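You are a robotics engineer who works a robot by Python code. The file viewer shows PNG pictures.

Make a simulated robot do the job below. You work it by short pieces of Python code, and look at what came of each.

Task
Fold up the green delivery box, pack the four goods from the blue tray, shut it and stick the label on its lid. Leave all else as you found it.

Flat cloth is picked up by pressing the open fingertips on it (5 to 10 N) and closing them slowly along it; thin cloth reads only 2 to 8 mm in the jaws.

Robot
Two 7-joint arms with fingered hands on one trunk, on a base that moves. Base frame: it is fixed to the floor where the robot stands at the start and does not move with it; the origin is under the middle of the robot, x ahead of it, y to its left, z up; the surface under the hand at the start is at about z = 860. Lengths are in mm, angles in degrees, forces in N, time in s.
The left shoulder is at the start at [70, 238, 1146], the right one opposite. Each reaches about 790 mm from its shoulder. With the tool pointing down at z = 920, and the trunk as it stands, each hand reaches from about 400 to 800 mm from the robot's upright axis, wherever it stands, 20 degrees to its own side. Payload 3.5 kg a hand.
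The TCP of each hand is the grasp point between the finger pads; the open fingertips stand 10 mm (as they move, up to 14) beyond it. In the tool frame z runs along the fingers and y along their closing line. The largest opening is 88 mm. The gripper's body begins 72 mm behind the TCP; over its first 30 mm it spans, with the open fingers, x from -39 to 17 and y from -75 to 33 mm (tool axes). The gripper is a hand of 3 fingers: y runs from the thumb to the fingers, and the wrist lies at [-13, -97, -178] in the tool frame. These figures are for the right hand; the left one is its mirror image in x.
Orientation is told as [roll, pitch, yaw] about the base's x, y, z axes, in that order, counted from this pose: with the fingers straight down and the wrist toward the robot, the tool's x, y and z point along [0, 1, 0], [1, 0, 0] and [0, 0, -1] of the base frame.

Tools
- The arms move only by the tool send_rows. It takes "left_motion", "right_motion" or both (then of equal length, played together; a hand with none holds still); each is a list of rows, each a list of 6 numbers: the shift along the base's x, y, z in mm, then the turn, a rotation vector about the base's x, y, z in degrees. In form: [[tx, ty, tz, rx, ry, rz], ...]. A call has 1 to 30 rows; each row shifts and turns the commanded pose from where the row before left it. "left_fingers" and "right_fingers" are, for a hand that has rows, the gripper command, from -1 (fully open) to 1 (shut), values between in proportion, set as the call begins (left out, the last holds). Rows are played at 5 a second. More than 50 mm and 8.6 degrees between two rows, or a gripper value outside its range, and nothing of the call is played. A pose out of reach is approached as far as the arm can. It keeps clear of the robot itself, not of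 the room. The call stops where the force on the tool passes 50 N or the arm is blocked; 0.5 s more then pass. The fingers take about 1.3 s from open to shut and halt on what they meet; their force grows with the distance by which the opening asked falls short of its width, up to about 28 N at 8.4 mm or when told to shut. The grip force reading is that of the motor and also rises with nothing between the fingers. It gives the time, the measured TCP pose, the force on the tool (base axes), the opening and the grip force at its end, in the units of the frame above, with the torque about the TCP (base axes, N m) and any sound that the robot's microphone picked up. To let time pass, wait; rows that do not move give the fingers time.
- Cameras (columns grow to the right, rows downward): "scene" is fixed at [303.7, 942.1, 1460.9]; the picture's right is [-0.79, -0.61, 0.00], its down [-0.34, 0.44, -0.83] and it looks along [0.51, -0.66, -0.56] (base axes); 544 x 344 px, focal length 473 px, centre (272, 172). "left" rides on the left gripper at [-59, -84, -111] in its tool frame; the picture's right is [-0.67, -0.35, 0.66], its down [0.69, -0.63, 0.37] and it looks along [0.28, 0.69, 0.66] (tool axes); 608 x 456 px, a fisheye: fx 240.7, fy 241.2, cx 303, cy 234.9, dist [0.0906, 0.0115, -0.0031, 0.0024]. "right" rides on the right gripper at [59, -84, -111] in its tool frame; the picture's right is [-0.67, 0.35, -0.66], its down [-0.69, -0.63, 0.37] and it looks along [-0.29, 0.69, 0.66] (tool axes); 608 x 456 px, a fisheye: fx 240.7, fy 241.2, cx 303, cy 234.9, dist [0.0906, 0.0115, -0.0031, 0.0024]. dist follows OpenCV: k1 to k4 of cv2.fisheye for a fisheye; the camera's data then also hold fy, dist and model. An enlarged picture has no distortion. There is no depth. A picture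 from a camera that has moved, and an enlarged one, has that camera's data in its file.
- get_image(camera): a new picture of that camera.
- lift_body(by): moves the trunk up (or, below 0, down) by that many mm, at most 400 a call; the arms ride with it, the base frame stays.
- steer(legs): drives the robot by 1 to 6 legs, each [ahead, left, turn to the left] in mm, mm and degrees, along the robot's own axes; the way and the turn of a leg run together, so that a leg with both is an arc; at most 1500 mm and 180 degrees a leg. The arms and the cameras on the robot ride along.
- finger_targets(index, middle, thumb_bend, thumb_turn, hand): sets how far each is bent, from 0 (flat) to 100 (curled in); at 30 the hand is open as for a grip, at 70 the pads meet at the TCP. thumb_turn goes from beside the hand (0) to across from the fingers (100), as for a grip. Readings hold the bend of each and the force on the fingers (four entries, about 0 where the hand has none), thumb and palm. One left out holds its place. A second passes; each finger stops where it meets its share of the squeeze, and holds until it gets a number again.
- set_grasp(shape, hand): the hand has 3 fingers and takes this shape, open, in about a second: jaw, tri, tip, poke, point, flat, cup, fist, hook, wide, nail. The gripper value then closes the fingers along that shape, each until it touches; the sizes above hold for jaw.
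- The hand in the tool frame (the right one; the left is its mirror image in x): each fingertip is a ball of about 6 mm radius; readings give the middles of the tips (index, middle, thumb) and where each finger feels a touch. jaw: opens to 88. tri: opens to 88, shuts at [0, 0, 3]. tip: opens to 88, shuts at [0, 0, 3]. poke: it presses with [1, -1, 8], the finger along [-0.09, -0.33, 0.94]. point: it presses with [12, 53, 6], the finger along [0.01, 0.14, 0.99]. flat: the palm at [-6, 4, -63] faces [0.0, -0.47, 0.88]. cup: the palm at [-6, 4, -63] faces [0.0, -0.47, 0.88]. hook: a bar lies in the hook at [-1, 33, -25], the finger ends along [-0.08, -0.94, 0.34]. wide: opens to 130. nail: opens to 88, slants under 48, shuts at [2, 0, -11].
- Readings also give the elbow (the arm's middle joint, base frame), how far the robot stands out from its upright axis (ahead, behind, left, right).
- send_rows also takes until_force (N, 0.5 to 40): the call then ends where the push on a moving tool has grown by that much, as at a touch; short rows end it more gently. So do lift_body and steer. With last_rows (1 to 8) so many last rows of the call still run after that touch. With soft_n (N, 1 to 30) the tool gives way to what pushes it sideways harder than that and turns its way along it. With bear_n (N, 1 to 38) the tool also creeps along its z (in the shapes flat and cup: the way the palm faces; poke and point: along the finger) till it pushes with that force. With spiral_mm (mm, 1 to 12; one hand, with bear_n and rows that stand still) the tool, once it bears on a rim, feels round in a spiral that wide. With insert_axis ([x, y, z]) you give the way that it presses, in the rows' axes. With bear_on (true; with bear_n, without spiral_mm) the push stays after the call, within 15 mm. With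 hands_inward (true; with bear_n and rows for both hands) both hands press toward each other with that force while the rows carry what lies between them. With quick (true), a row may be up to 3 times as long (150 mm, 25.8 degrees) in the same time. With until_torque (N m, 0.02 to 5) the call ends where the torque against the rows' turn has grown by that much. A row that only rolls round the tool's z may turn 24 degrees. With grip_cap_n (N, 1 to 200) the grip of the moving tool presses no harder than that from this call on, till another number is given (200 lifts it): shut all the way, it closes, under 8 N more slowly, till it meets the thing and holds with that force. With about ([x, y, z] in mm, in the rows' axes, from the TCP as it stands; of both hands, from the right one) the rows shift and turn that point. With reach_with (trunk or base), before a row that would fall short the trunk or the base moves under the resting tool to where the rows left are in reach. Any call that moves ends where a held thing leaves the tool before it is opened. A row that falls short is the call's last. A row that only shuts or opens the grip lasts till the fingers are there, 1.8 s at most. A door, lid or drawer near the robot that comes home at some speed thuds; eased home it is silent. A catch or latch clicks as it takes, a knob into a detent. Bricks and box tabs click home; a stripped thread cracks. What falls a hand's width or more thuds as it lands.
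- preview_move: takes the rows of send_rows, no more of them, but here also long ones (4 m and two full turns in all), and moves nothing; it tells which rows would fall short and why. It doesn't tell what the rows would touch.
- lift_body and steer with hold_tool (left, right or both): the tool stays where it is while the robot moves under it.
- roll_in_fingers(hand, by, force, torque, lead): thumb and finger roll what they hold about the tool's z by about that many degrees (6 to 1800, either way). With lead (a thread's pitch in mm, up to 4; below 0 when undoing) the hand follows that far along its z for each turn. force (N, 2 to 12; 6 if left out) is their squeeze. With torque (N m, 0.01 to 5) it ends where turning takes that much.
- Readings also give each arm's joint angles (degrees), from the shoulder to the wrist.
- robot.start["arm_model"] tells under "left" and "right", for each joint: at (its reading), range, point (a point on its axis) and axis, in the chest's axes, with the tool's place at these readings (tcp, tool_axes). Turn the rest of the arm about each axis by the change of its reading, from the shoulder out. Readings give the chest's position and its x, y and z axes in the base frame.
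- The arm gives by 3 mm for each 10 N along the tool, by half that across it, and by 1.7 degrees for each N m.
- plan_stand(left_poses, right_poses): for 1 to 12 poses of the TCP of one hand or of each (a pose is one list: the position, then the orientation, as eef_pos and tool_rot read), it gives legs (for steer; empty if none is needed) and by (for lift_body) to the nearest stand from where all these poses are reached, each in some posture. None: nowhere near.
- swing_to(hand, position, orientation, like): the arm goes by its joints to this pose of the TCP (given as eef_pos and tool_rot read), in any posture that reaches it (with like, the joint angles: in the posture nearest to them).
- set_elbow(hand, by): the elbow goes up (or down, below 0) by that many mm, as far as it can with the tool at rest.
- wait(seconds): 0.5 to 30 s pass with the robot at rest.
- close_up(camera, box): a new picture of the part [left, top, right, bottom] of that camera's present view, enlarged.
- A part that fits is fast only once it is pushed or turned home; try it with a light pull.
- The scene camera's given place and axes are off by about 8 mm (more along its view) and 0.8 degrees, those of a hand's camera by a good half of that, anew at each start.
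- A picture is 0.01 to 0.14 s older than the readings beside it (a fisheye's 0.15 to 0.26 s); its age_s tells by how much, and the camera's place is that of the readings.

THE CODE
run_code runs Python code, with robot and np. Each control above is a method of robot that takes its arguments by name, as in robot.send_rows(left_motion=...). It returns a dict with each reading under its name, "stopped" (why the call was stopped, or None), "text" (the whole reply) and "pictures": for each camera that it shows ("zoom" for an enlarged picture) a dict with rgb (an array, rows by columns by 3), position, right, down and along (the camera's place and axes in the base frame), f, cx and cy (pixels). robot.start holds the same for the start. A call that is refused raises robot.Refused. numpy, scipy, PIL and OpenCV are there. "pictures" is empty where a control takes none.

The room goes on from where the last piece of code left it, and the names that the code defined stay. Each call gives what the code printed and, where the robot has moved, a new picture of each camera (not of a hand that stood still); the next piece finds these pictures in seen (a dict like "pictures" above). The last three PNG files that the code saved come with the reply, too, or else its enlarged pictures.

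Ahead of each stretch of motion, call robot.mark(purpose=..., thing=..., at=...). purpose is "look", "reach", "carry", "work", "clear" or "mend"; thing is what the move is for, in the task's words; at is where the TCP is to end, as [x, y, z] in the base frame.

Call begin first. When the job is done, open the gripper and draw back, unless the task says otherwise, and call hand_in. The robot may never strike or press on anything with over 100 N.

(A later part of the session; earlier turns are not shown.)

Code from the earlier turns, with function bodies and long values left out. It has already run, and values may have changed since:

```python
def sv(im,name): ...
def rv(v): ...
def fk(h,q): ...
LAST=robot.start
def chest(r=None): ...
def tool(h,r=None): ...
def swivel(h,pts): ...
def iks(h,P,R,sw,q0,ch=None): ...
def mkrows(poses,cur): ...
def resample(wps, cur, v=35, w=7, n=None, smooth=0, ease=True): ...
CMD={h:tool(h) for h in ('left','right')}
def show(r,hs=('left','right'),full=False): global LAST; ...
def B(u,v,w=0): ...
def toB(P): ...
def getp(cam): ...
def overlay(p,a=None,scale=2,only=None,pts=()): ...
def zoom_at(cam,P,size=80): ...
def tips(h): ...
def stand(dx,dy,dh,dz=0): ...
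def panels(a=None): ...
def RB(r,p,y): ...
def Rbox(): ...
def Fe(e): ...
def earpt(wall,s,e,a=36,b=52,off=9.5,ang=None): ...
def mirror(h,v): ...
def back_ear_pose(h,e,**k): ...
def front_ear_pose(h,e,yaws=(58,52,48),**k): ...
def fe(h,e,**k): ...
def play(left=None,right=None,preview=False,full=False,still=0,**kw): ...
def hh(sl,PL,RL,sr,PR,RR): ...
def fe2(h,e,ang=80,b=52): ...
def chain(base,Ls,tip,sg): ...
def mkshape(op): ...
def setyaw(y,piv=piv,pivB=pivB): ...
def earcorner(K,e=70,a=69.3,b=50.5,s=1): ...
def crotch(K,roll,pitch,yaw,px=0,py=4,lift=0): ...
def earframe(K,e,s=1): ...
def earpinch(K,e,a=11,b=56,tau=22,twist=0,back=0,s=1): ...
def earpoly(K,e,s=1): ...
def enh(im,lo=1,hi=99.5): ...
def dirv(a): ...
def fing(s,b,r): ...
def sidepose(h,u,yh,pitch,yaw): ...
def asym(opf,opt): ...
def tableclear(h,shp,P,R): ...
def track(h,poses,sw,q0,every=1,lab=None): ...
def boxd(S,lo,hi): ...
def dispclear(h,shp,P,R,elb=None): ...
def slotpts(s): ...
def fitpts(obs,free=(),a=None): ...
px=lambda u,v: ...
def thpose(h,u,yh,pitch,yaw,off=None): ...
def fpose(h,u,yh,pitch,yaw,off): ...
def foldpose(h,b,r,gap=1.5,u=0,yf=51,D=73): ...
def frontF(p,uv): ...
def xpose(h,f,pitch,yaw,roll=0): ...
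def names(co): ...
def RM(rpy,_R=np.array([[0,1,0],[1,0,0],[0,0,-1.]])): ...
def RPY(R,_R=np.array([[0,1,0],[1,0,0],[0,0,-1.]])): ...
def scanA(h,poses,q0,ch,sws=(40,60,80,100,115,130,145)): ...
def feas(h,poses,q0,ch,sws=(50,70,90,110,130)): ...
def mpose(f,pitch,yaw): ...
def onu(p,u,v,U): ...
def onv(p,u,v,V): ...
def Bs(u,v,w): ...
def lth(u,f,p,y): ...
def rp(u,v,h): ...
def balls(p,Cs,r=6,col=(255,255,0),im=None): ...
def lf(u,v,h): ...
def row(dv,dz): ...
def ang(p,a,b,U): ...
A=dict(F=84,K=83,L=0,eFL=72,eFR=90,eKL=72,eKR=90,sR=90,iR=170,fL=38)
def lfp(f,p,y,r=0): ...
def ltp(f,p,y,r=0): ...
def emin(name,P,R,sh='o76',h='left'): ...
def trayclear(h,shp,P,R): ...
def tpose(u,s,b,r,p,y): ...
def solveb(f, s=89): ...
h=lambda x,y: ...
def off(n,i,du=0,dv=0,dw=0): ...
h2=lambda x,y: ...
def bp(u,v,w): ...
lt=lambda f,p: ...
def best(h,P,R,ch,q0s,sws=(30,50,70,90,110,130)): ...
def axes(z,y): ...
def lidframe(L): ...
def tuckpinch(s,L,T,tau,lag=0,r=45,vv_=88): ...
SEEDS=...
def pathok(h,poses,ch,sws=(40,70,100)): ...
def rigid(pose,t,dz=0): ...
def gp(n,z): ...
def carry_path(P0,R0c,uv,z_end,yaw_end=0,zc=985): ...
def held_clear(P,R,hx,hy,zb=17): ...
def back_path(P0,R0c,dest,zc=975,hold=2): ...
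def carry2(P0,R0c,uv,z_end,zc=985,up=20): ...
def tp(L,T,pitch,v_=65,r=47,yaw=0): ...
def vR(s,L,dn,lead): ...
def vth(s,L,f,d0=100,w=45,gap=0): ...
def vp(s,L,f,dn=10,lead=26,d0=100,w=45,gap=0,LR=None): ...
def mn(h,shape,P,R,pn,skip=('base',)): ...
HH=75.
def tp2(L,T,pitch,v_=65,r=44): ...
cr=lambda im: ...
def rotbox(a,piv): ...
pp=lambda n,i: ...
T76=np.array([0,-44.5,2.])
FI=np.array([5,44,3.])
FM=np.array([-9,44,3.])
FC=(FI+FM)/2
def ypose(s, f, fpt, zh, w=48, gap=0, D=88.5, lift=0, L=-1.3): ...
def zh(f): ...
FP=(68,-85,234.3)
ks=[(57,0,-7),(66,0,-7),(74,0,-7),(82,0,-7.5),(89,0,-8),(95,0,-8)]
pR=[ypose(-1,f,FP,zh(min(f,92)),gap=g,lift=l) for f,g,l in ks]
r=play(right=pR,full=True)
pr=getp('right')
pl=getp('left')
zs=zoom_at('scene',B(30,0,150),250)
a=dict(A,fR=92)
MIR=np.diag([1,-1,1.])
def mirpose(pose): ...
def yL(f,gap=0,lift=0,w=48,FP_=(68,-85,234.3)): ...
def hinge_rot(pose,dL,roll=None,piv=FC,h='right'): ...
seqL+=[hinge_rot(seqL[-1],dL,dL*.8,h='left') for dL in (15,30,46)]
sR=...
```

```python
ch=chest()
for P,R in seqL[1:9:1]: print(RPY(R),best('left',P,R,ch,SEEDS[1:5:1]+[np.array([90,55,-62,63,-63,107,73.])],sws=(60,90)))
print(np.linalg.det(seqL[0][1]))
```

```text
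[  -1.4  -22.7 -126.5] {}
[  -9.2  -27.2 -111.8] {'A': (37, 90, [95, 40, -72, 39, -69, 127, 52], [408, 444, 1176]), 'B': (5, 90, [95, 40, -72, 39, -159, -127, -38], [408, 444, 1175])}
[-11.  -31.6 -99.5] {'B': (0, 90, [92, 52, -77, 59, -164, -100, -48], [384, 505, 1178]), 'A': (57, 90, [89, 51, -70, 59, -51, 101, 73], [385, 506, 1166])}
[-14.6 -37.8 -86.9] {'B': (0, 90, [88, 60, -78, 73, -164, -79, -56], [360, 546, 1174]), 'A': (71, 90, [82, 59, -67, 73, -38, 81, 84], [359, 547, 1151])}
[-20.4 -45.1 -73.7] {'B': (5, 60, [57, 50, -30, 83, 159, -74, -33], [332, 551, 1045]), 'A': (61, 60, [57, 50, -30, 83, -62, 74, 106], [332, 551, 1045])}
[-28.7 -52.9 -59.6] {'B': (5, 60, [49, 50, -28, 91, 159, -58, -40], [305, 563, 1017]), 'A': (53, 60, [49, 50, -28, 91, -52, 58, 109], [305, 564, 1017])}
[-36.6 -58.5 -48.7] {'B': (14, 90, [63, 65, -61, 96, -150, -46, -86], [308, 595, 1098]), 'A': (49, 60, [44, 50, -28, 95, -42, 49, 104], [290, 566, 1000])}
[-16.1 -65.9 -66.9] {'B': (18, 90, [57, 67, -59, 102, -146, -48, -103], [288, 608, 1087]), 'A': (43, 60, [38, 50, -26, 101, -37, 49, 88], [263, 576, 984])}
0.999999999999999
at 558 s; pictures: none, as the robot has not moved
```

```python
FCL=mirror('left',FC);FIL=mirror('left',FI);FML=mirror('left',FM)
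def twopt(h,fp,t0,zhint,lift=0):
    fp=np.array(fp,float);y=Rbox()@(fp-np.array(t0,float));y/=np.linalg.norm(y);z=Rbox()@np.array(zhint,float);z-=y*(z@y);z/=np.linalg.norm(z);R=np.c_[np.cross(y,z),y,z]
    P=B(*fp)-R@mirror(h,FC);low=min((P+R@mirror(h,FI))[2],(P+R@mirror(h,FM))[2]);return P+[0,0,B(*fp)[2]-low+lift],R
def zhL(f): t=np.clip(f/92,0,1);return np.array([-.1,-.55,-.82])*(1-t)+np.array([.0,-.82,-.57])*t
def yL(f,fp=(68,86,234.3),w=45,gap=0,lift=0,D=88.5,L=-1.3):
    t0=toB(vth(1,L,f,100,w,gap));fp=np.array(fp,float);t0[2]=fp[2]-np.sqrt(D**2-np.hypot(*(fp-t0)[:2])**2);return twopt('left',fp,t0,zhL(f),lift)
Y0=yL(0,fp=(68,88,234.3),w=43)
sh=lambda pose,du,dv,dz:(pose[0]+Rbox()@np.array([du,dv,dz]),pose[1])
pre=sh(Y0,22,8,45);land=[sh(Y0,22,0,15),sh(Y0,20,0,5),sh(Y0,10,0,4),sh(Y0,1,0,3)]
seqL=[pre]+land+[yL(f) for f in (0,20,40,60,80,94)]
for (P,R),f in zip(seqL,[-15]*3+[-8,0,0,20,40,60,80,94]): print(toB(P).round(),RPY(R),'th',toB(P+R@T76).round(),toB(P+R@FIL).round(),toB(P+R@FML).round(),mn('left','o76',P,R,panels(dict(A,fL=f))))
print(pathok('left',seqL,ch,sws=(70,90)))
P,R=CMD['left'];wd=(P+Rbox()@np.array([-62,45,22]),R)
qa,e1,_=iks('left',*wd,swivel('left',fk('left',np.array(LAST['left_joint angles']))[2]@ch[1].T+ch[0]),LAST['left_joint angles']);qb,e2,_=iks('left',*pre,85,np.array([90,50,-70,55,-60,110,65.]));print(qa.round(),qb.round(),e1,e2)
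c_,C_=ch;pn=panels(dict(A,T=75))
for t in np.linspace(0,1,13):
    p,Rr,pts,_=fk('left',qa+(qb-qa)*t);P=C_@p+c_;R=C_@Rr;print(toB(P).round(),RPY(R),mn('left','o60',P,R,pn),hh('o60',P,R,'o76',*tool('right')))
```

```text
[100. 132. 256.] [   4.5  -36.5 -113.7] th [111. 165. 228.] [ 83.  98. 279.] [ 97.  94. 280.] ('th', 'fL', 20)
[100. 124. 226.] [   4.5  -36.5 -113.7] th [111. 157. 198.] [ 83.  90. 249.] [ 97.  86. 250.] ('th', 'fL', 6)
[ 98. 124. 216.] [   4.5  -36.5 -113.7] th [109. 157. 188.] [ 81.  90. 239.] [ 95.  86. 240.] ('idx', 'T', 3)
[ 88. 124. 215.] [   4.5  -36.5 -113.7] th [ 99. 157. 187.] [ 71.  90. 238.] [ 85.  86. 239.] ('th', 'fL', 1)
[ 79. 124. 214.] [   4.5  -36.5 -113.7] th [ 90. 157. 186.] [ 62.  90. 237.] [ 76.  86. 238.] ('th', 'fL', -1)
[ 77. 124. 214.] [   4.   -32.2 -112.7] th [ 89. 159. 188.] [ 61.  88. 234.] [ 75.  84. 235.] ('idx', 'T', -2)
[ 69. 123. 211.] [  -1.3  -35.9 -100.5] th [ 73. 158. 183.] [ 61.  87. 235.] [ 75.  85. 234.] ('mid', 'T', -2)
[ 62. 121. 208.] [ -8.2 -41.4 -88.1] th [ 58. 152. 177.] [ 61.  86. 236.] [ 75.  86. 234.] ('mid', 'T', -2)
[ 56. 116. 205.] [-16.8 -48.  -75.2] th [ 46. 142. 171.] [ 61.  85. 237.] [ 75.  87. 234.] ('mid', 'T', -2)
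[ 52. 109. 202.] [-27.3 -55.3 -61.3] th [ 38. 128. 164.] [ 61.  85. 238.] [ 75.  87. 234.] ('mid', 'T', -2)
[ 51. 104. 200.] [-36.2 -60.5 -50.6] th [ 35. 117. 160.] [ 61.  85. 238.] [ 75.  87. 234.] ('mid', 'T', -2)
{'B': (0, 90, [95, 44, -72, 40, -155, -117, -52], [63, 64, -62, 93, -149, -50, -87]), 'A': (39, 90, [95, 44, -72, 41, -53, 117, 50], [63, 64, -62, 93, 5, 50, 67])}
[  74.   50.  -87.  144.    4. -145.  144.] [ 93.  44. -66.  40. -58. 118.  51.] 3.102397254509573e-13 5.272521974339213e-13
[-28. 113. 250.] [ -3.  -81.2   3.3] ('idx', 'T', 47) 205
[ 21.  84. 226.] [  8.8 -75.7 -14. ] ('idx', 'T', 7) 157
[ 65.  56. 209.] [ 17.3 -70.3 -29.1] ('idx', 'T', -5) 119
[103.  30. 197.] [ 24.3 -64.7 -43.5] ('palm', 'T', -11) 95
[133.  10. 189.] [ 29.6 -58.4 -56.6] ('th', 'L', -12) 82
[156.  -2. 182.] [ 32.7 -51.5 -68. ] ('body', 'L', -18) 80
[171.  -5. 177.] [ 33.5 -44.3 -77.8] ('body', 'L', -31) 86
[178.   2. 174.] [ 32.2 -37.5 -86.1] ('body', 'fL', -20) 96
[176.  18. 174.] [ 28.8 -31.9 -93.5] ('body', 'fL', -5) 104
[166.  42. 180.] [  23.9  -28.4 -100.1] ('body', 'fL', 6) 115
[148.  70. 195.] [  17.8  -27.7 -105.9] ('body', 'fL', 32) 128
[125. 101. 219.] [  11.1  -30.4 -110.6] ('idx', 'T', 21) 152
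[100. 132. 256.] [   4.5  -36.5 -113.7] ('th', 'fL', 21) 183
at 558 s; pictures: none, as the robot has not moved
```

```python
qn=np.array(LAST['left_joint angles']);pn=panels(dict(A,T=78));pnn={k:v for k,v in pn.items() if k in('L','T','fL','sL','F','K')}
def swingclear(qa,qb,shape='o60',n=11,h='left',pns=None):
    o=[];Ps=[]
    for t in np.linspace(0,1,n):
        p,Rr,pts,_=fk(h,qa+(qb-qa)*t);P=C_@p+c_;R=C_@Rr;o.append(mn(h,shape,P,R,pns or pnn)[2]);Ps.append(P)
    Ps=np.array(Ps);return o,round(float(np.linalg.norm(np.diff(Ps,axis=0),axis=1).sum())),Ps
res=[]
for tg in ((22,30,60),(22,60,70)):
    pre2=sh(Y0,*tg);qb,e2,_=iks('left',*pre2,85,np.array([90,50,-70,55,-60,110,65.]))
    for yaw in (-25,-50):
        for pos in ((0,200,270),(20,260,280),(-20,230,310)):
            for sw in (75,):
                wd=(B(*pos),RB(0,-75,yaw));qa,e1,_=iks('left',*wd,sw,qn)
                o,ln,Ps=swingclear(qa,qb,n=9);print(tg,yaw,pos,qa.round().astype(int),round(e1),o,ln)
```

```text
(22, 30, 60) -25 (0, 200, 270) [ 19  73 -16 138 -39 -32 123] 0 [94, 59, 12, -3, -7, -4, 4, 7, 40] 293
(22, 30, 60) -25 (20, 260, 280) [ 12  73  -4 128 -59 -18 141] 0 [124, 87, 43, 23, 9, -1, 4, 6, 40] 346
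(22, 30, 60) -25 (-20, 230, 310) [  8  75   3 139 -30 -24 118] 0 [133, 104, 64, 35, 11, 6, 5, 4, 40] 291
(22, 30, 60) -50 (0, 200, 270) [ 19  71 -11 130 -90  -9 172] 32 [86, 48, 2, 5, 2, -2, -1, 0, 40] 370
(22, 30, 60) -50 (20, 260, 280) [ 15  70  -1 125 -90  -2 172] 53 [119, 78, 43, 30, 15, 2, 0, 1, 40] 372
(22, 30, 60) -50 (-20, 230, 310) [ 14  74   2 122   9  25  65] 0 [134, 127, 100, 69, 39, 15, 5, 14, 40] 196
(22, 60, 70) -25 (0, 200, 270) [ 19  73 -16 138 -39 -32 123] 0 [94, 56, 3, -7, -9, -8, -2, 10, 60] 327
(22, 60, 70) -25 (20, 260, 280) [ 12  73  -4 128 -59 -18 141] 0 [124, 85, 49, 34, 20, 7, -4, 9, 60] 376
(22, 60, 70) -25 (-20, 230, 310) [  8  75   3 139 -30 -24 118] 0 [133, 102, 66, 27, 4, -2, -2, 19, 60] 322
(22, 60, 70) -50 (0, 200, 270) [ 19  71 -11 130 -90  -9 172] 32 [86, 42, 14, 19, 16, 6, -5, 2, 60] 412
(22, 60, 70) -50 (20, 260, 280) [ 15  70  -1 125 -90  -2 172] 53 [119, 77, 54, 43, 27, 9, -5, 6, 60] 408
(22, 60, 70) -50 (-20, 230, 310) [ 14  74   2 122   9  25  65] 0 [134, 127, 99, 69, 42, 24, 19, 28, 60] 209
at 558 s; pictures: none, as the robot has not moved
```

```python
P,R=CMD['left']
w1=(B(12,135,232),RB(0,-79,-3));w2=(B(-15,225,300),RB(0,-75,-22))
pL=[(P,R)]+resample([w1,w2],CMD['left'],v=30,w=6,smooth=1)
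print([mn('left','o76',a,b,pn) for a,b in pL])
r=play(left=pL,preview=True)
robot.mark(purpose='reach',thing='left side flap of the lid',at=[float(x) for x in land[1][0]])
if 'every row is in reach' in r['text']:
    r=play(left=pL,left_fingers=1-2*76/130,full=True);show(r,('right',))
    print([toB(t).round(1) for t in tips('right')])
    qa=np.array(LAST['left_joint angles']);c_,C_=chest()
    for w3 in ((B(40,215,310),RB(0,-62,-72)),(B(70,200,310),RB(0,-52,-88)),(B(95,185,305),RB(3,-42,-104))):
        qb,e,_=iks('left',*w3,80,np.array([40,70,-30,100,-10,50,70.]));print(qb.round(),round(e,1),swingclear(qa,qb,'o76')[:2])
pr=getp('right');sv(overlay(pr,dict(A,T=85),2,only=['L','T','fR','sR','F']),'c.png')
```

```text
[('idx', 'T', 21), ('idx', 'T', 22), ('idx', 'T', 23), ('idx', 'T', 31), ('idx', 'T', 53), ('th', 'T', 73), ('th', 'T', 91), ('th', 'T', 110), ('th', 'T', 125)]
9 rows: every row is in reach
left fingertips at the last pose, as now bent (base frame): [[507.0, 344.0, 1164.0], [513.0, 356.0, 1165.0], [506.0, 350.0, 1156.0]]
t 563.4 stopped None
  left [505.8, 349.3, 1161.3] [1.0, -75.0, -28.2] F [0.2, -0.5, -0.2] w 76.6 gf 0.2 ff [0.1, 0.1, 0.0, 0.0, 0.0, 0.0] touch None
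     q [10.5, 65.9, 2.0, 141.4, -12.8, -26.3, 93.9] elbow [144.9, 647.2, 1019.6] wide bend [36.0, 36.0, 34.0, 98.0] tips [[-4.6, 44.0, 3.4], [8.4, 43.4, 3.0], [0.2, -45.3, 2.9]]
   ['stops so far: 2, the hardest at 53 N']
   base [45.0, 130.7, 0.3] chest [58.2, 130.5, 1146.6] [-223.0, 232.0]
t 563.4 stopped None
  right [537.5, 17.1, 1057.2] [37.2, -58.9, 37.6] F [-1.0, -3.1, 9.9] w 80.2 gf 4.9 ff [5.2, 4.3, 0.1, 0.0, 2.0, 0.0] touch [[5.3, 42.4, 3.5], [-9.0, 47.3, 3.7], [0.6, -35.2, 8.9]]
   ['stops so far: 2, the hardest at 53 N']
[array([ 61. , -83.9, 234.8]), array([ 75.8, -86.8, 234.1]), array([  35.6, -114.4,  159. ])]
[ 55.  76. -35.  92. -17.  60.  79.] 0.0 ([125, 109, 97, 88, 83, 81, 79, 79, 84, 92, 105], 116)
[ 78.  65. -52.  67. -35.  91.  74.] 0.0 ([125, 104, 88, 72, 56, 45, 39, 40, 48, 63, 88], 168)
[ 94.  47. -61.  34. -62. 128.  50.] 0.0 ([125, 106, 70, 39, 12, -5, 1, 7, 12, 36, 77], 255)
at 563 s; pictures: scene, left, c.png
```

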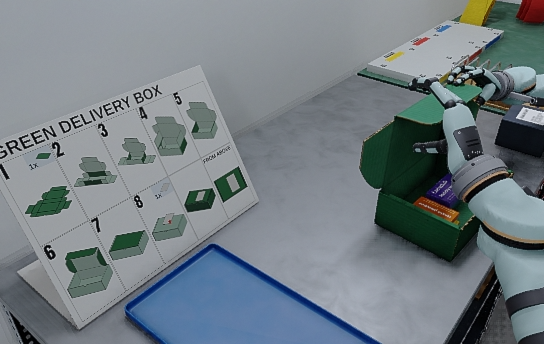

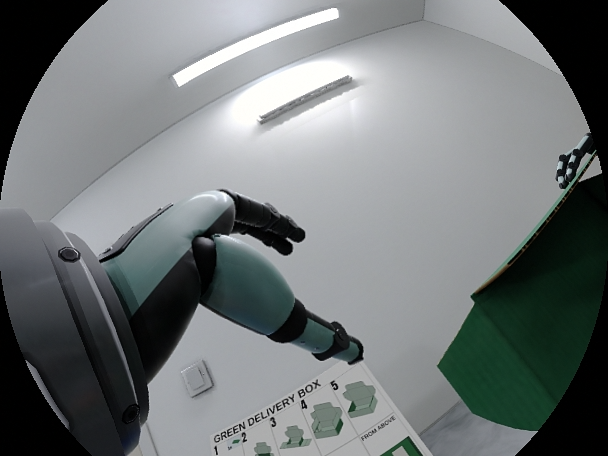

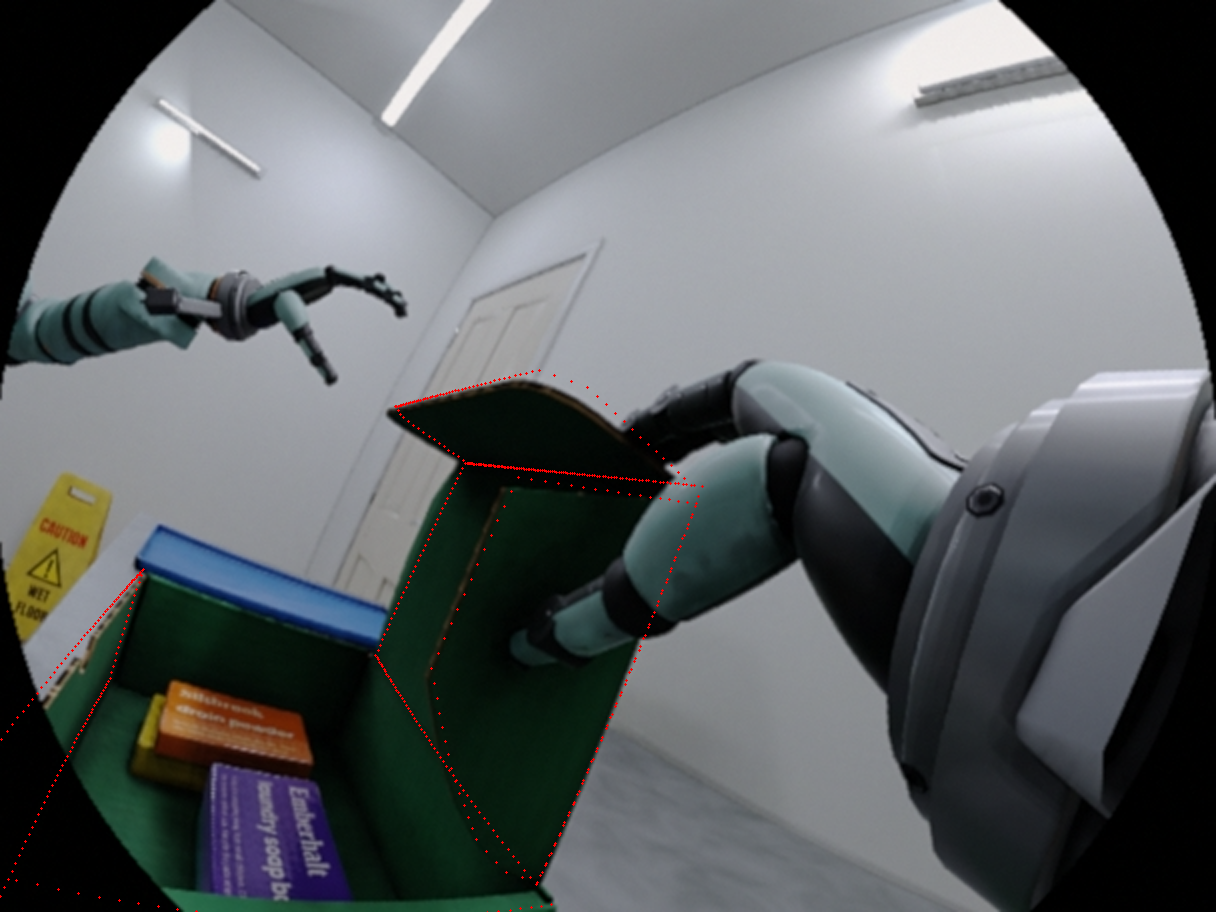

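```python
A.update(T=87)
w3=(B(48,205,305),RB(0,-59,-77));qb,e,_=iks('left',*w3,85,np.array([55,76,-35,92,-17,60,79.]));print(swingclear(qa,qb,'o76')[:2])
r=show(robot.swing_to(hand='left',position=[float(x) for x in w3[0]],orientation=[float(x) for x in RPY(w3[1])],like=[float(x) for x in qb]),('left',),True)
CMD['left']=tool('left')
pL=resample([sh(Y0,24,14,56),land[0]],CMD['left'],v=22,w=7,smooth=1)
print([mn('left','o76',a,b,panels(A)) for a,b in pL])
r=play(left=pL,preview=True)
if 'every row is in reach' in r['text'] and LAST['left_joint angles'][5]>20:
    r=play(left=pL,full=True);print([toB(t).round(1) for t in tips('left')])
    pl=getp('left');zs=zoom_at('scene',B(60,60,170),200)
    sv(overlay(zs,A,2,only=['L','T','fL','fR','sL']),'b.png');sv(overlay(pl,A,2,only=['L','T','fL','sL']),'c.png')
```

```text
([125, 104, 88, 76, 70, 67, 63, 63, 67, 77, 94], 144)
t 565.5 stopped None
  left [565.9, 325.7, 1168.0] [-0.3, -58.9, -82.1] F [-0.8, 0.4, 0.5] w 76.6 gf 0.1 ff [0.1, 0.1, 0.0, 0.0, 0.0, 0.1] touch None
     q [70.1, 78.7, -54.6, 88.0, -10.7, 66.9, 71.1] elbow [275.7, 622.2, 1165.3] wide bend [36.0, 36.0, 34.0, 98.0] tips [[-4.6, 44.0, 3.4], [8.4, 43.4, 3.0], [0.2, -45.3, 2.9]]
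   ['stops so far: 2, the hardest at 53 N']
   base [45.0, 130.7, 0.3] chest [60.3, 133.1, 1146.2] [-223.0, 232.0]
[('th', 'fL', 85), ('th', 'fL', 73), ('th', 'fL', 60), ('th', 'fL', 47), ('th', 'fL', 37), ('th', 'fL', 29), ('th', 'fL', 17), ('th', 'fL', 7), ('th', 'fL', 6)]
9 rows: every row is in reach
left fingertips at the last pose, as now bent (base frame): [[590.0, 207.0, 1113.0], [603.0, 202.0, 1114.0], [623.0, 270.0, 1060.0]]
t 568.3 stopped None
  left [609.0, 240.1, 1090.3] [4.7, -36.5, -113.7] F [-0.1, -0.4, 0.3] w 76.6 gf 0.0 ff [0.0, 0.0, 0.0, 0.0, 0.1, 0.0] touch None
     q [91.5, 46.1, -71.8, 47.1, -50.2, 109.9, 51.9] elbow [398.4, 482.0, 1169.5] wide bend [36.0, 36.0, 34.0, 98.0] tips [[-4.6, 44.0, 3.4], [8.4, 43.4, 3.0], [0.2, -45.3, 2.9]]
   ['stops so far: 2, the hardest at 53 N']
   base [45.0, 130.7, 0.3] chest [60.8, 132.6, 1146.2] [-223.0, 232.0]
[array([ 83.3,  90.1, 250.1]), array([ 96. ,  87.3, 251. ]), array([110.6, 157.2, 197.7])]
at 568 s; pictures: scene, left, b.png, c.png
```

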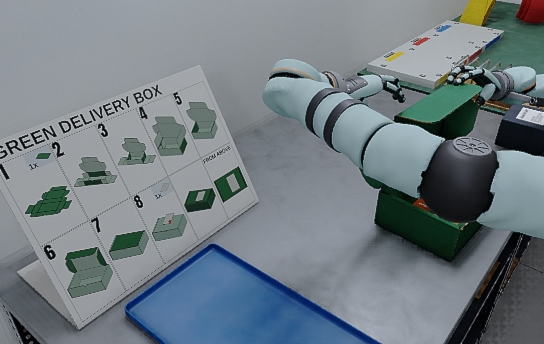

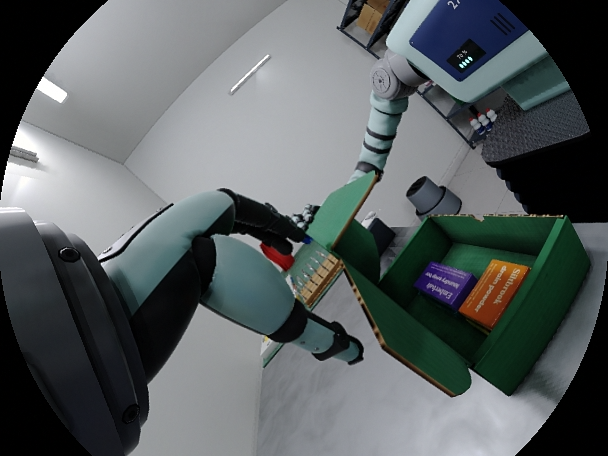

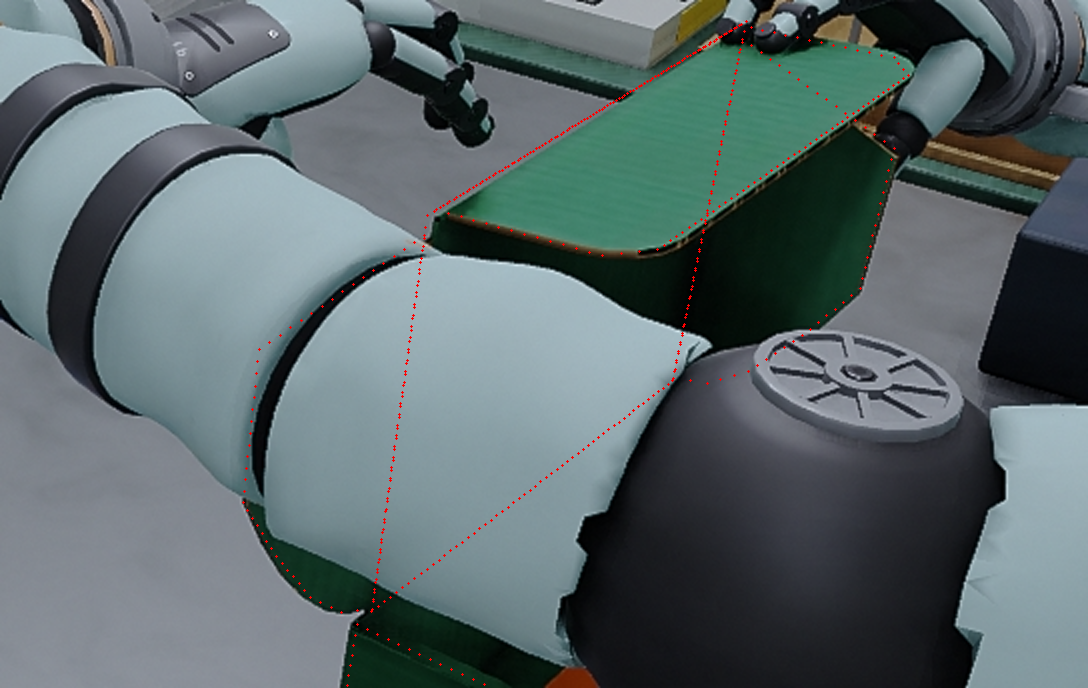

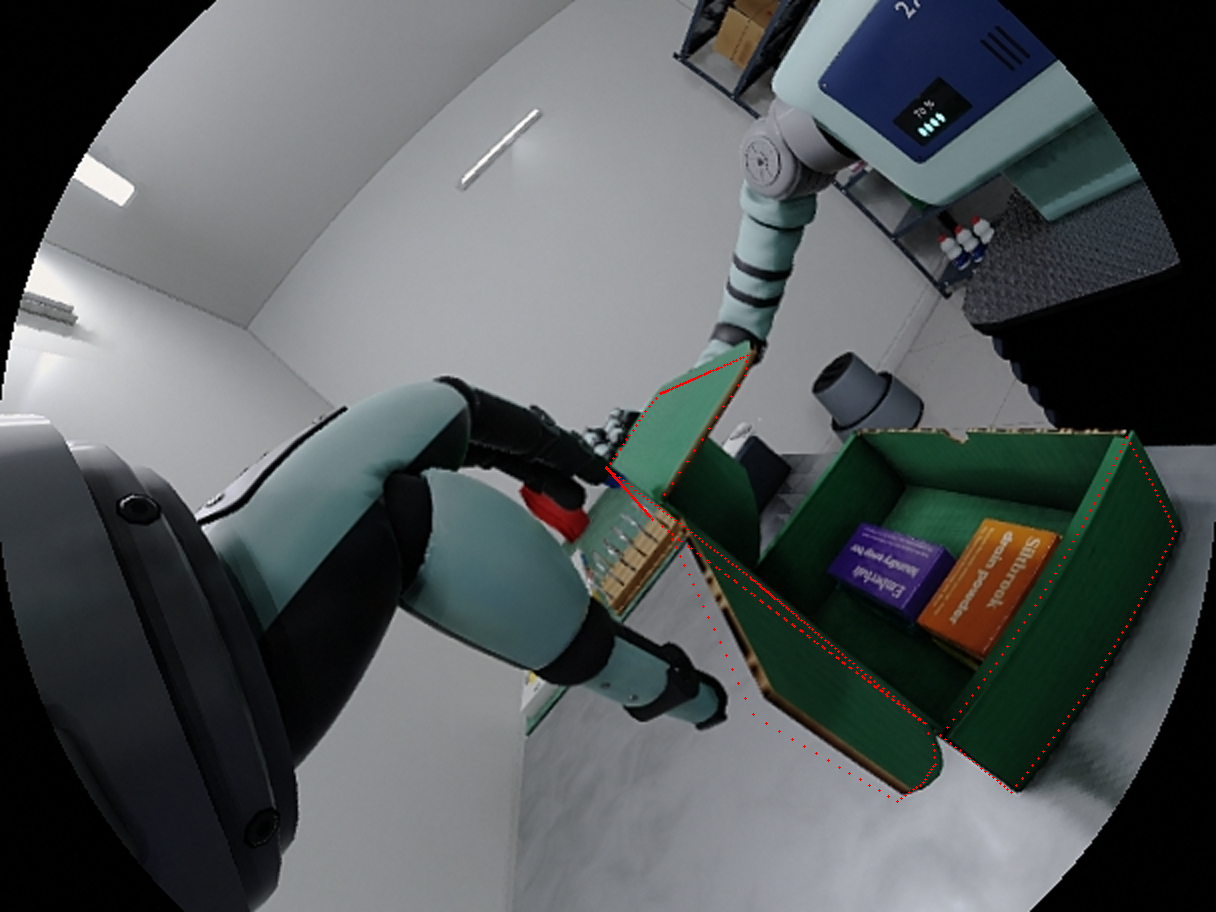

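```python
FPL=(66.5,87,234.6)
pL=[sh(Y0,19,0,6),sh(Y0,10,0,4),sh(Y0,1,0,3)]+[yL(f,fp=FPL,lift=l,L=-.6) for f,l in ((1,-2),(3,-6),(10,-7),(20,-7),(30,-7),(40,-7),(50,-7))]
print([round(float(np.linalg.norm(x[3:])),1) for x in np.array(mkrows(pL,CMD['left']))])
robot.mark(purpose='work',thing='left side flap of the lid',at=[float(x) for x in yL(94)[0]])
r=play(left=pL,full=True);show(r,('right',))
print([toB(t).round(1) for t in tips('left')],[toB(t).round(1) for t in tips('right')])
pl=getp('left');pr=getp('right');a=dict(A,fL=48)
sv(overlay(pr,a,2,only=['L','T','fL','fR','sL','F']),'b.png');sv(overlay(pl,a,2,only=['L','T','fL','sL','F']),'c.png')
```

```text
[0.0, 0.0, 0.0, 3.3, 1.1, 3.8, 5.5, 5.6, 5.6, 5.6]
t 570.7 stopped None
  left [566.5, 239.5, 1066.9] [-11.8, -46.0, -82.0] F [2.2, 0.7, 7.4] w 79.2 gf 4.0 ff [2.3, 4.3, 0.1, 0.0, 2.2, 0.0] touch [[-4.9, 39.3, 6.2], [9.6, 43.0, 6.5], [-3.0, -43.7, 5.1]]
     q [74.8, 64.1, -64.1, 83.8, -25.9, 66.0, 80.5] elbow [336.2, 573.9, 1135.3] wide bend [36.0, 33.0, 32.0, 98.0] tips [[-4.6, 44.6, 3.1], [9.6, 45.8, 3.3], [0.8, -45.8, 3.4]]
   ['stops so far: 2, the hardest at 53 N']
   base [45.0, 130.7, 0.3] chest [59.7, 132.0, 1144.6] [-223.0, 232.0]
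t 570.7 stopped None
  right [536.3, 18.2, 1056.7] [36.9, -59.0, 37.9] F [-3.2, -2.9, 8.7] w 80.2 gf 4.8 ff [4.1, 4.4, 0.1, 0.0, 1.5, 0.0] touch [[5.6, 42.3, 5.5], [-9.2, 47.4, 4.0], [0.3, -35.8, 8.3]]
   ['stops so far: 2, the hardest at 53 N']
[array([ 59.4,  87.1, 234.2]), array([ 73.6,  87.3, 232.9]), array([ 50.3, 148.4, 168.2])] [array([ 59.7, -82.9, 231.8]), array([ 73.5, -85.7, 232.6]), array([  34.4, -113.5,  158.5])]
at 571 s; pictures: scene, left, b.png, c.png
```

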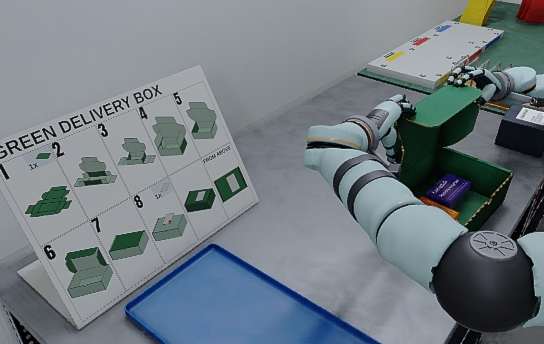

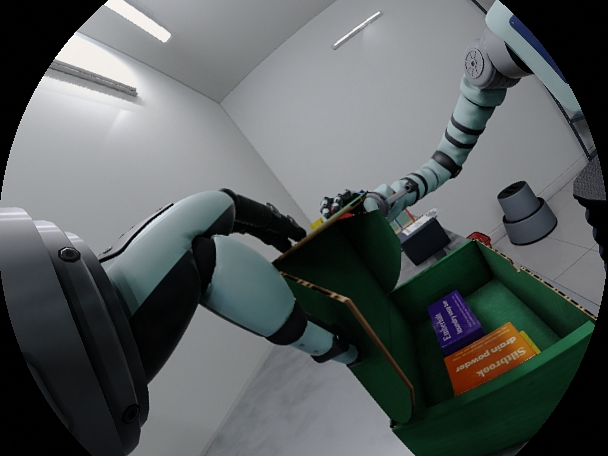

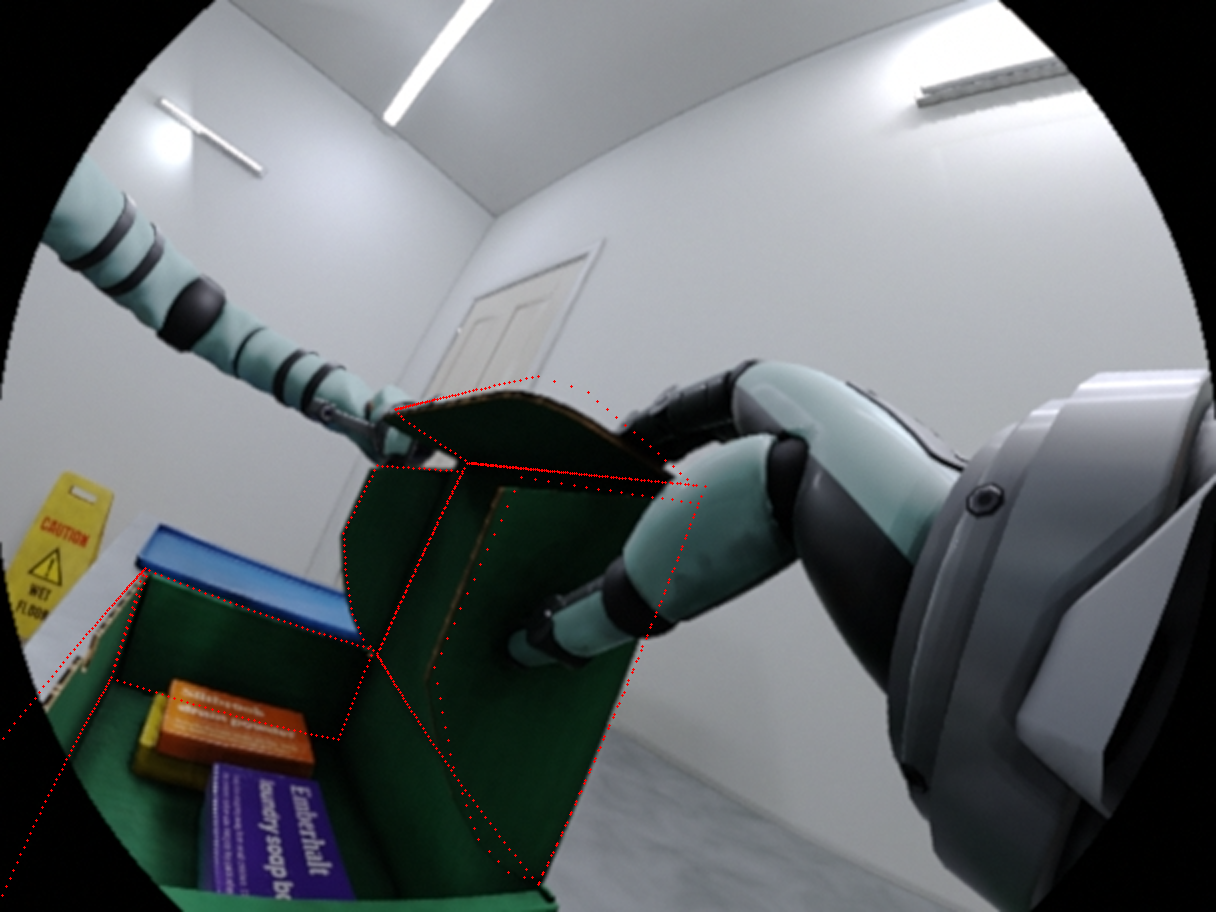

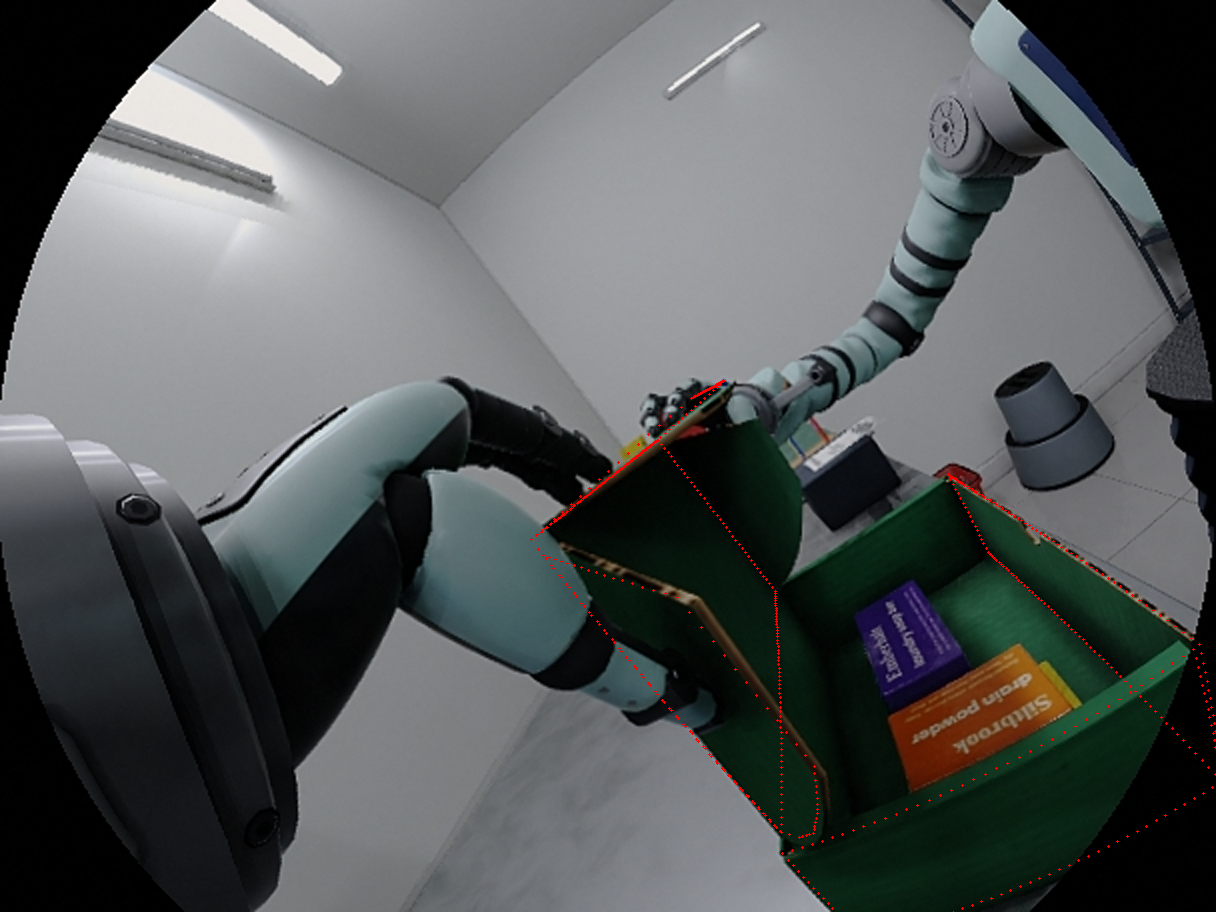

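```python
pL=[yL(f,fp=FPL,lift=-7,L=-.6) for f in (59,68,76,84,91,96)]
r=play(left=pL,full=True);show(r,('right',),True)
print([toB(t).round(1) for t in tips('left')],[toB(t).round(1) for t in tips('right')])
A.update(fL=94,fR=96,T=90,L=0)
pl=getp('left');pr=getp('right')
sv(overlay(pl,A,2,only=['L','T','fL','fR','sL','F']),'a.png')
z=zoom_at('left',B(62,-112,88),70);sv(enh(z['rgb']),'b.png');z=zoom_at('right',B(62,112,88),70);sv(enh(z['rgb']),'c.png')
```

```text
t 572.5 stopped None
  left [555.3, 225.2, 1056.9] [-38.1, -62.3, -48.4] F [2.0, 4.0, 7.0] w 77.7 gf 4.8 ff [3.2, 2.8, 0.1, 0.0, 2.4, 0.0] touch [[-3.8, 38.3, 4.4], [9.6, 44.5, 4.6], [0.9, -35.5, 8.2]]
     q [54.0, 60.7, -49.5, 94.5, -4.9, 48.5, 73.7] elbow [300.8, 587.3, 1058.5] wide bend [36.0, 32.0, 36.0, 99.0] tips [[-4.9, 42.4, 3.6], [9.1, 48.6, 2.8], [0.3, -38.8, 3.7]]
   ['stops so far: 2, the hardest at 53 N']
   base [45.0, 130.7, 0.3] chest [58.6, 132.9, 1144.7] [-223.0, 232.0]
t 572.5 stopped None
  right [536.4, 18.5, 1056.8] [36.9, -59.0, 37.9] F [-3.1, -4.2, 9.2] w 80.2 gf 5.1 ff [4.1, 4.6, 0.1, 0.0, 1.8, 0.0] touch [[5.5, 42.3, 5.3], [-9.4, 47.4, 4.2], [0.4, -35.3, 9.0]]
     q [35.0, 60.5, -27.8, 109.7, -23.5, 29.3, 97.5] elbow [246.1, -344.9, 1014.4] wide bend [35.0, 30.0, 36.0, 99.0] tips [[5.3, 44.7, 3.8], [-7.9, 49.6, 2.1], [-1.1, -38.4, 4.0]]
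   ['stops so far: 2, the hardest at 53 N']
   base [45.0, 130.7, 0.3] chest [58.6, 132.9, 1144.7] [-223.0, 232.0]
[array([ 57.2,  86.8, 231.2]), array([ 72.4,  88.4, 233. ]), array([ 34.6, 113.5, 157.8])] [array([ 59.7, -82.6, 231.9]), array([ 73.6, -85.4, 232.7]), array([  34.5, -113.2,  158.6])]
at 572 s; pictures: scene, left, a.png, b.png, c.png
```

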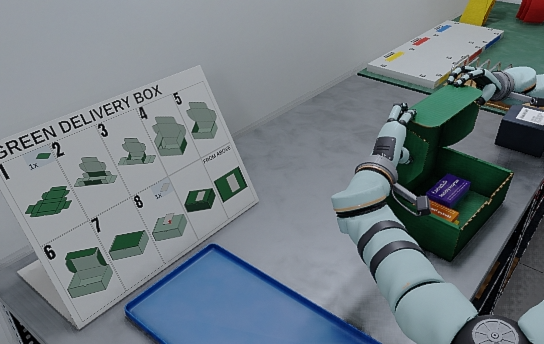

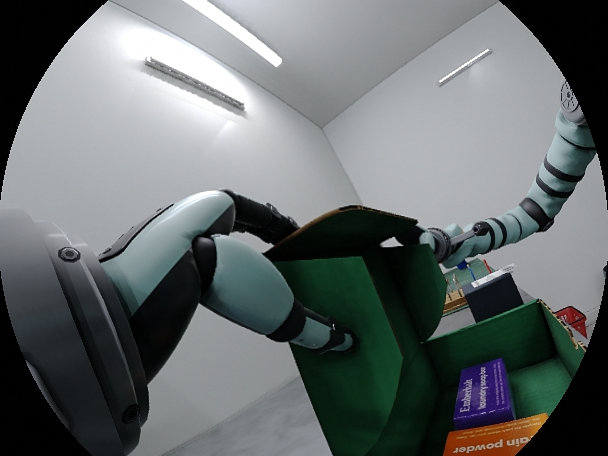

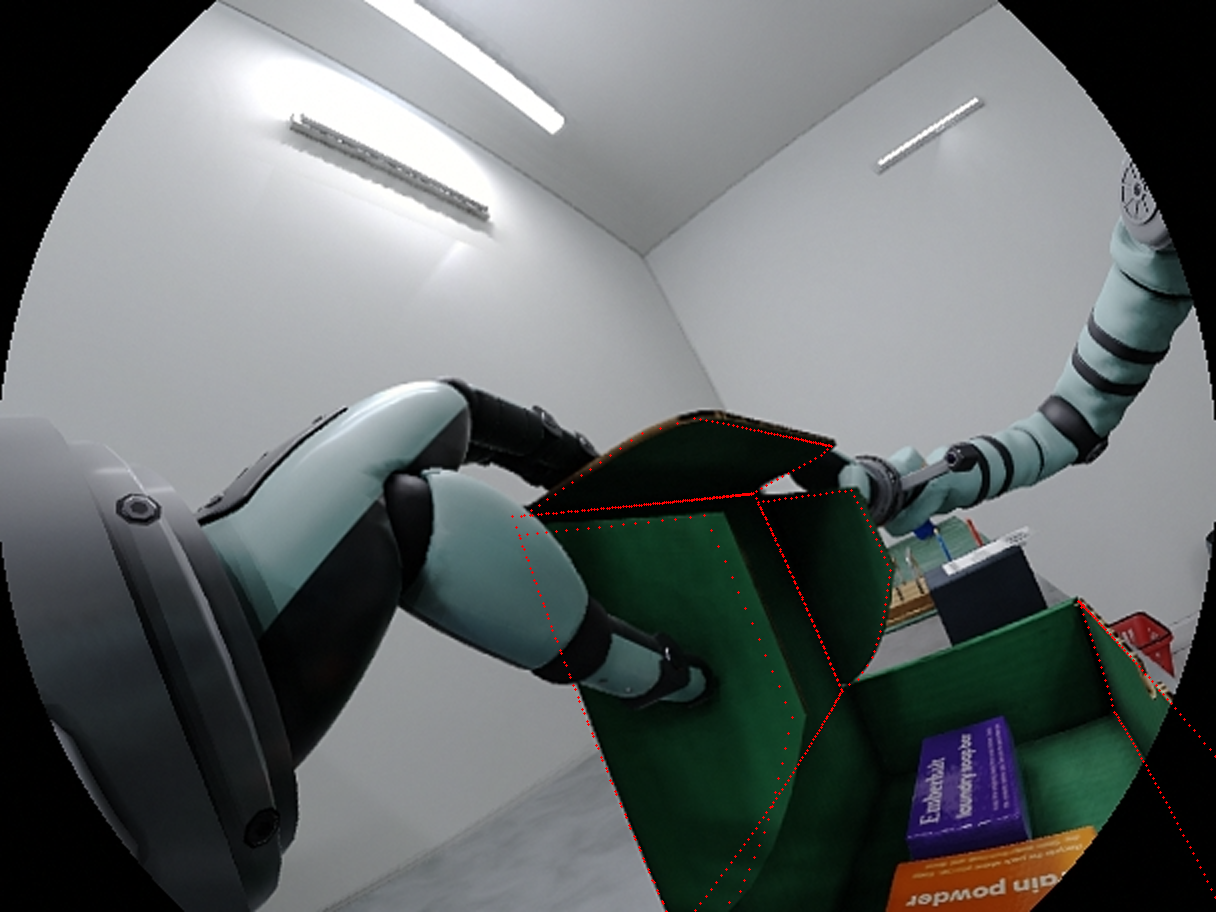

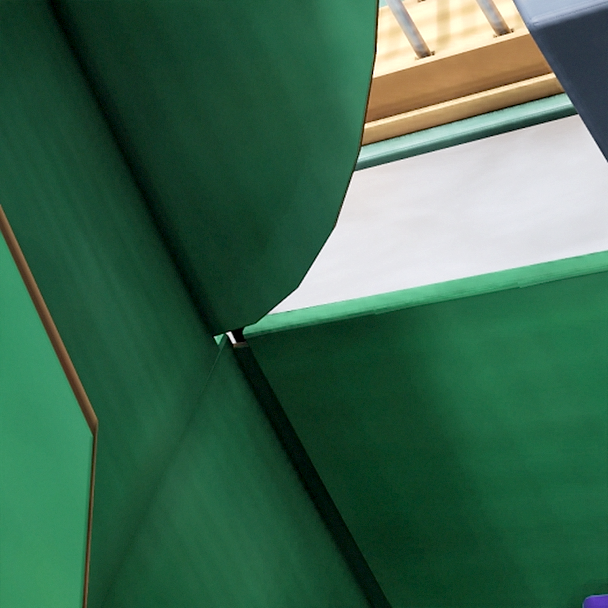

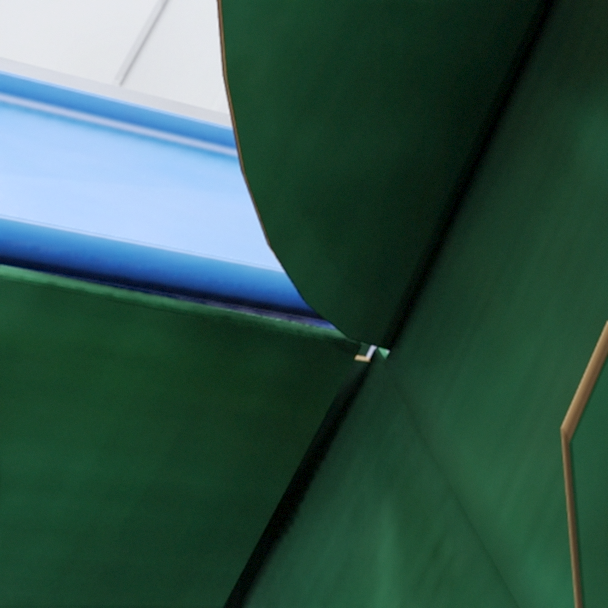

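```python
def low(pose,h,dL,rollk=.82,rad=0):
    P,R=hinge_rot(pose,dL,dL*rollk,piv=np.array([-2,47,3.]),h=h);_,d,n=lidframe(dL);return P+Rbox()@d*rad,R
L0,R0p=CMD['left'],CMD['right']
dLs=[2,6,11,16,21,25]
pL=[low(L0,'left',x,rad=min(1,x*.15)) for x in dLs];pR=[low(R0p,'right',x,rad=min(2,x*.3)) for x in dLs]
for x in (25,40):
    a,b=low(L0,'left',x,rad=1),low(R0p,'right',x,rad=2);print(x,toB(a[0]+a[1]@[0,-38.5,4]).round(),toB(b[0]+b[1]@[0,-38.5,4]).round(),(b[0]+b[1]@[-13,-97,-178]).round(),[dispclear('right','o76',*b,np.array([245,-350,z])) for z in (1000.,1100.)])
robot.mark(purpose='work',thing='lid of the green delivery box',at=[float(x) for x in pL[-1][0]])
r=show(robot.set_elbow(hand='right',by=130),('right',),True)
if r['right_elbow'][2]>1090 and abs(r['right_ft_force'][2])>4:
    r=play(left=pL,right=pR,preview=True)
    if 'every row is in reach' in r['text']:
        r=play(left=pL,right=pR,full=True)
        print([toB(t).round(1) for t in tips('left')],[toB(t).round(1) for t in tips('right')])
a=dict(A,L=25);pl=getp('left');zs=zoom_at('scene',B(20,0,110),200)
sv(overlay(pl,a,2,only=['L','T','fL','fR','sL','F']),'a.png');sv(overlay(zs,a,2,only=['L','T','fL','fR','sL','F']),'b.png')
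```

```text
25 [ -1. 112. 132.] [  -3. -112.  133.] [ 435. -171. 1006.] [(30, 27), (44, 56)]
40 [-17. 112. 108.] [ -19. -112.  109.] [ 418. -169.  975.] [(12, 10), (22, 35)]
t 574.0 stopped None
  right [535.2, 18.5, 1057.3] [37.0, -59.2, 37.8] F [-1.9, -2.5, 9.4] w 80.2 gf 5.2 ff [4.1, 4.6, 0.1, 0.0, 1.3, 0.1] touch [[4.6, 40.3, 5.0], [-8.6, 48.2, 4.5], [-0.2, -36.0, 8.9]]
     q [67.1, 78.4, -75.0, 111.3, 41.1, 40.7, 38.1] elbow [278.1, -360.5, 1139.3] wide bend [35.0, 30.0, 36.0, 99.0] tips [[5.3, 44.7, 3.8], [-7.9, 49.6, 2.1], [-1.1, -38.4, 4.0]]
   ['stops so far: 2, the hardest at 53 N']
   base [45.0, 130.7, 0.3] chest [59.3, 132.8, 1143.1] [-223.0, 232.0]
6 rows: every row is in reach
left fingertips at the last pose, as now bent (base frame): [[501.0, 210.0, 1072.0], [515.0, 211.0, 1078.0], [509.0, 237.0, 996.0]]
right fingertips at the last pose, as now bent (base frame): [[486.0, 44.0, 1072.0], [500.0, 40.0, 1078.0], [485.0, 14.0, 995.0]]
t 575.6 stopped None
  left [503.5, 228.8, 1034.8] [10.5, -71.4, -93.4] F [-0.8, 1.6, 3.1] w 77.5 gf 4.9 ff [1.9, 1.8, 0.0, 0.0, 1.6, 0.0] touch [[-4.4, 37.9, 5.8], [10.0, 43.0, 4.8], [0.8, -37.4, 9.0]]
     q [41.3, 59.7, -41.1, 102.4, -10.7, 54.0, 51.1] elbow [262.1, 600.2, 1019.6] wide bend [37.0, 33.0, 36.0, 99.0] tips [[-5.1, 41.1, 3.7], [8.9, 46.5, 3.5], [0.8, -38.3, 4.0]]
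  right [486.1, 24.2, 1033.1] [-4.5, -69.2, 75.6] F [-1.5, -4.1, 7.4] w 78.1 gf 4.8 ff [3.4, 4.2, 0.0, 0.0, 1.6, 0.1] touch [[3.3, 40.9, 5.6], [-9.9, 45.5, 4.0], [-1.1, -35.9, 9.2]]
     q [54.1, 78.4, -68.0, 118.1, 35.6, 46.5, 12.0] elbow [258.9, -372.3, 1114.5] wide bend [36.0, 31.0, 36.0, 99.0] tips [[6.3, 43.9, 2.7], [-9.5, 50.7, 2.5], [-1.1, -38.4, 4.0]]
   ['stops so far: 2, the hardest at 53 N']
   base [45.0, 130.7, 0.3] chest [59.2, 131.2, 1143.1] [-223.0, 232.0]
[array([ -8.5,  85.8, 209. ]), array([  5.2,  87.1, 215. ]), array([ -3.6, 112. , 134. ])] [array([ -6.2, -82.7, 209.7]), array([  9.5, -84.1, 216.6]), array([  -3.3, -112.1,  132.5])]
at 576 s; pictures: scene, right, left, a.png, b.png
```

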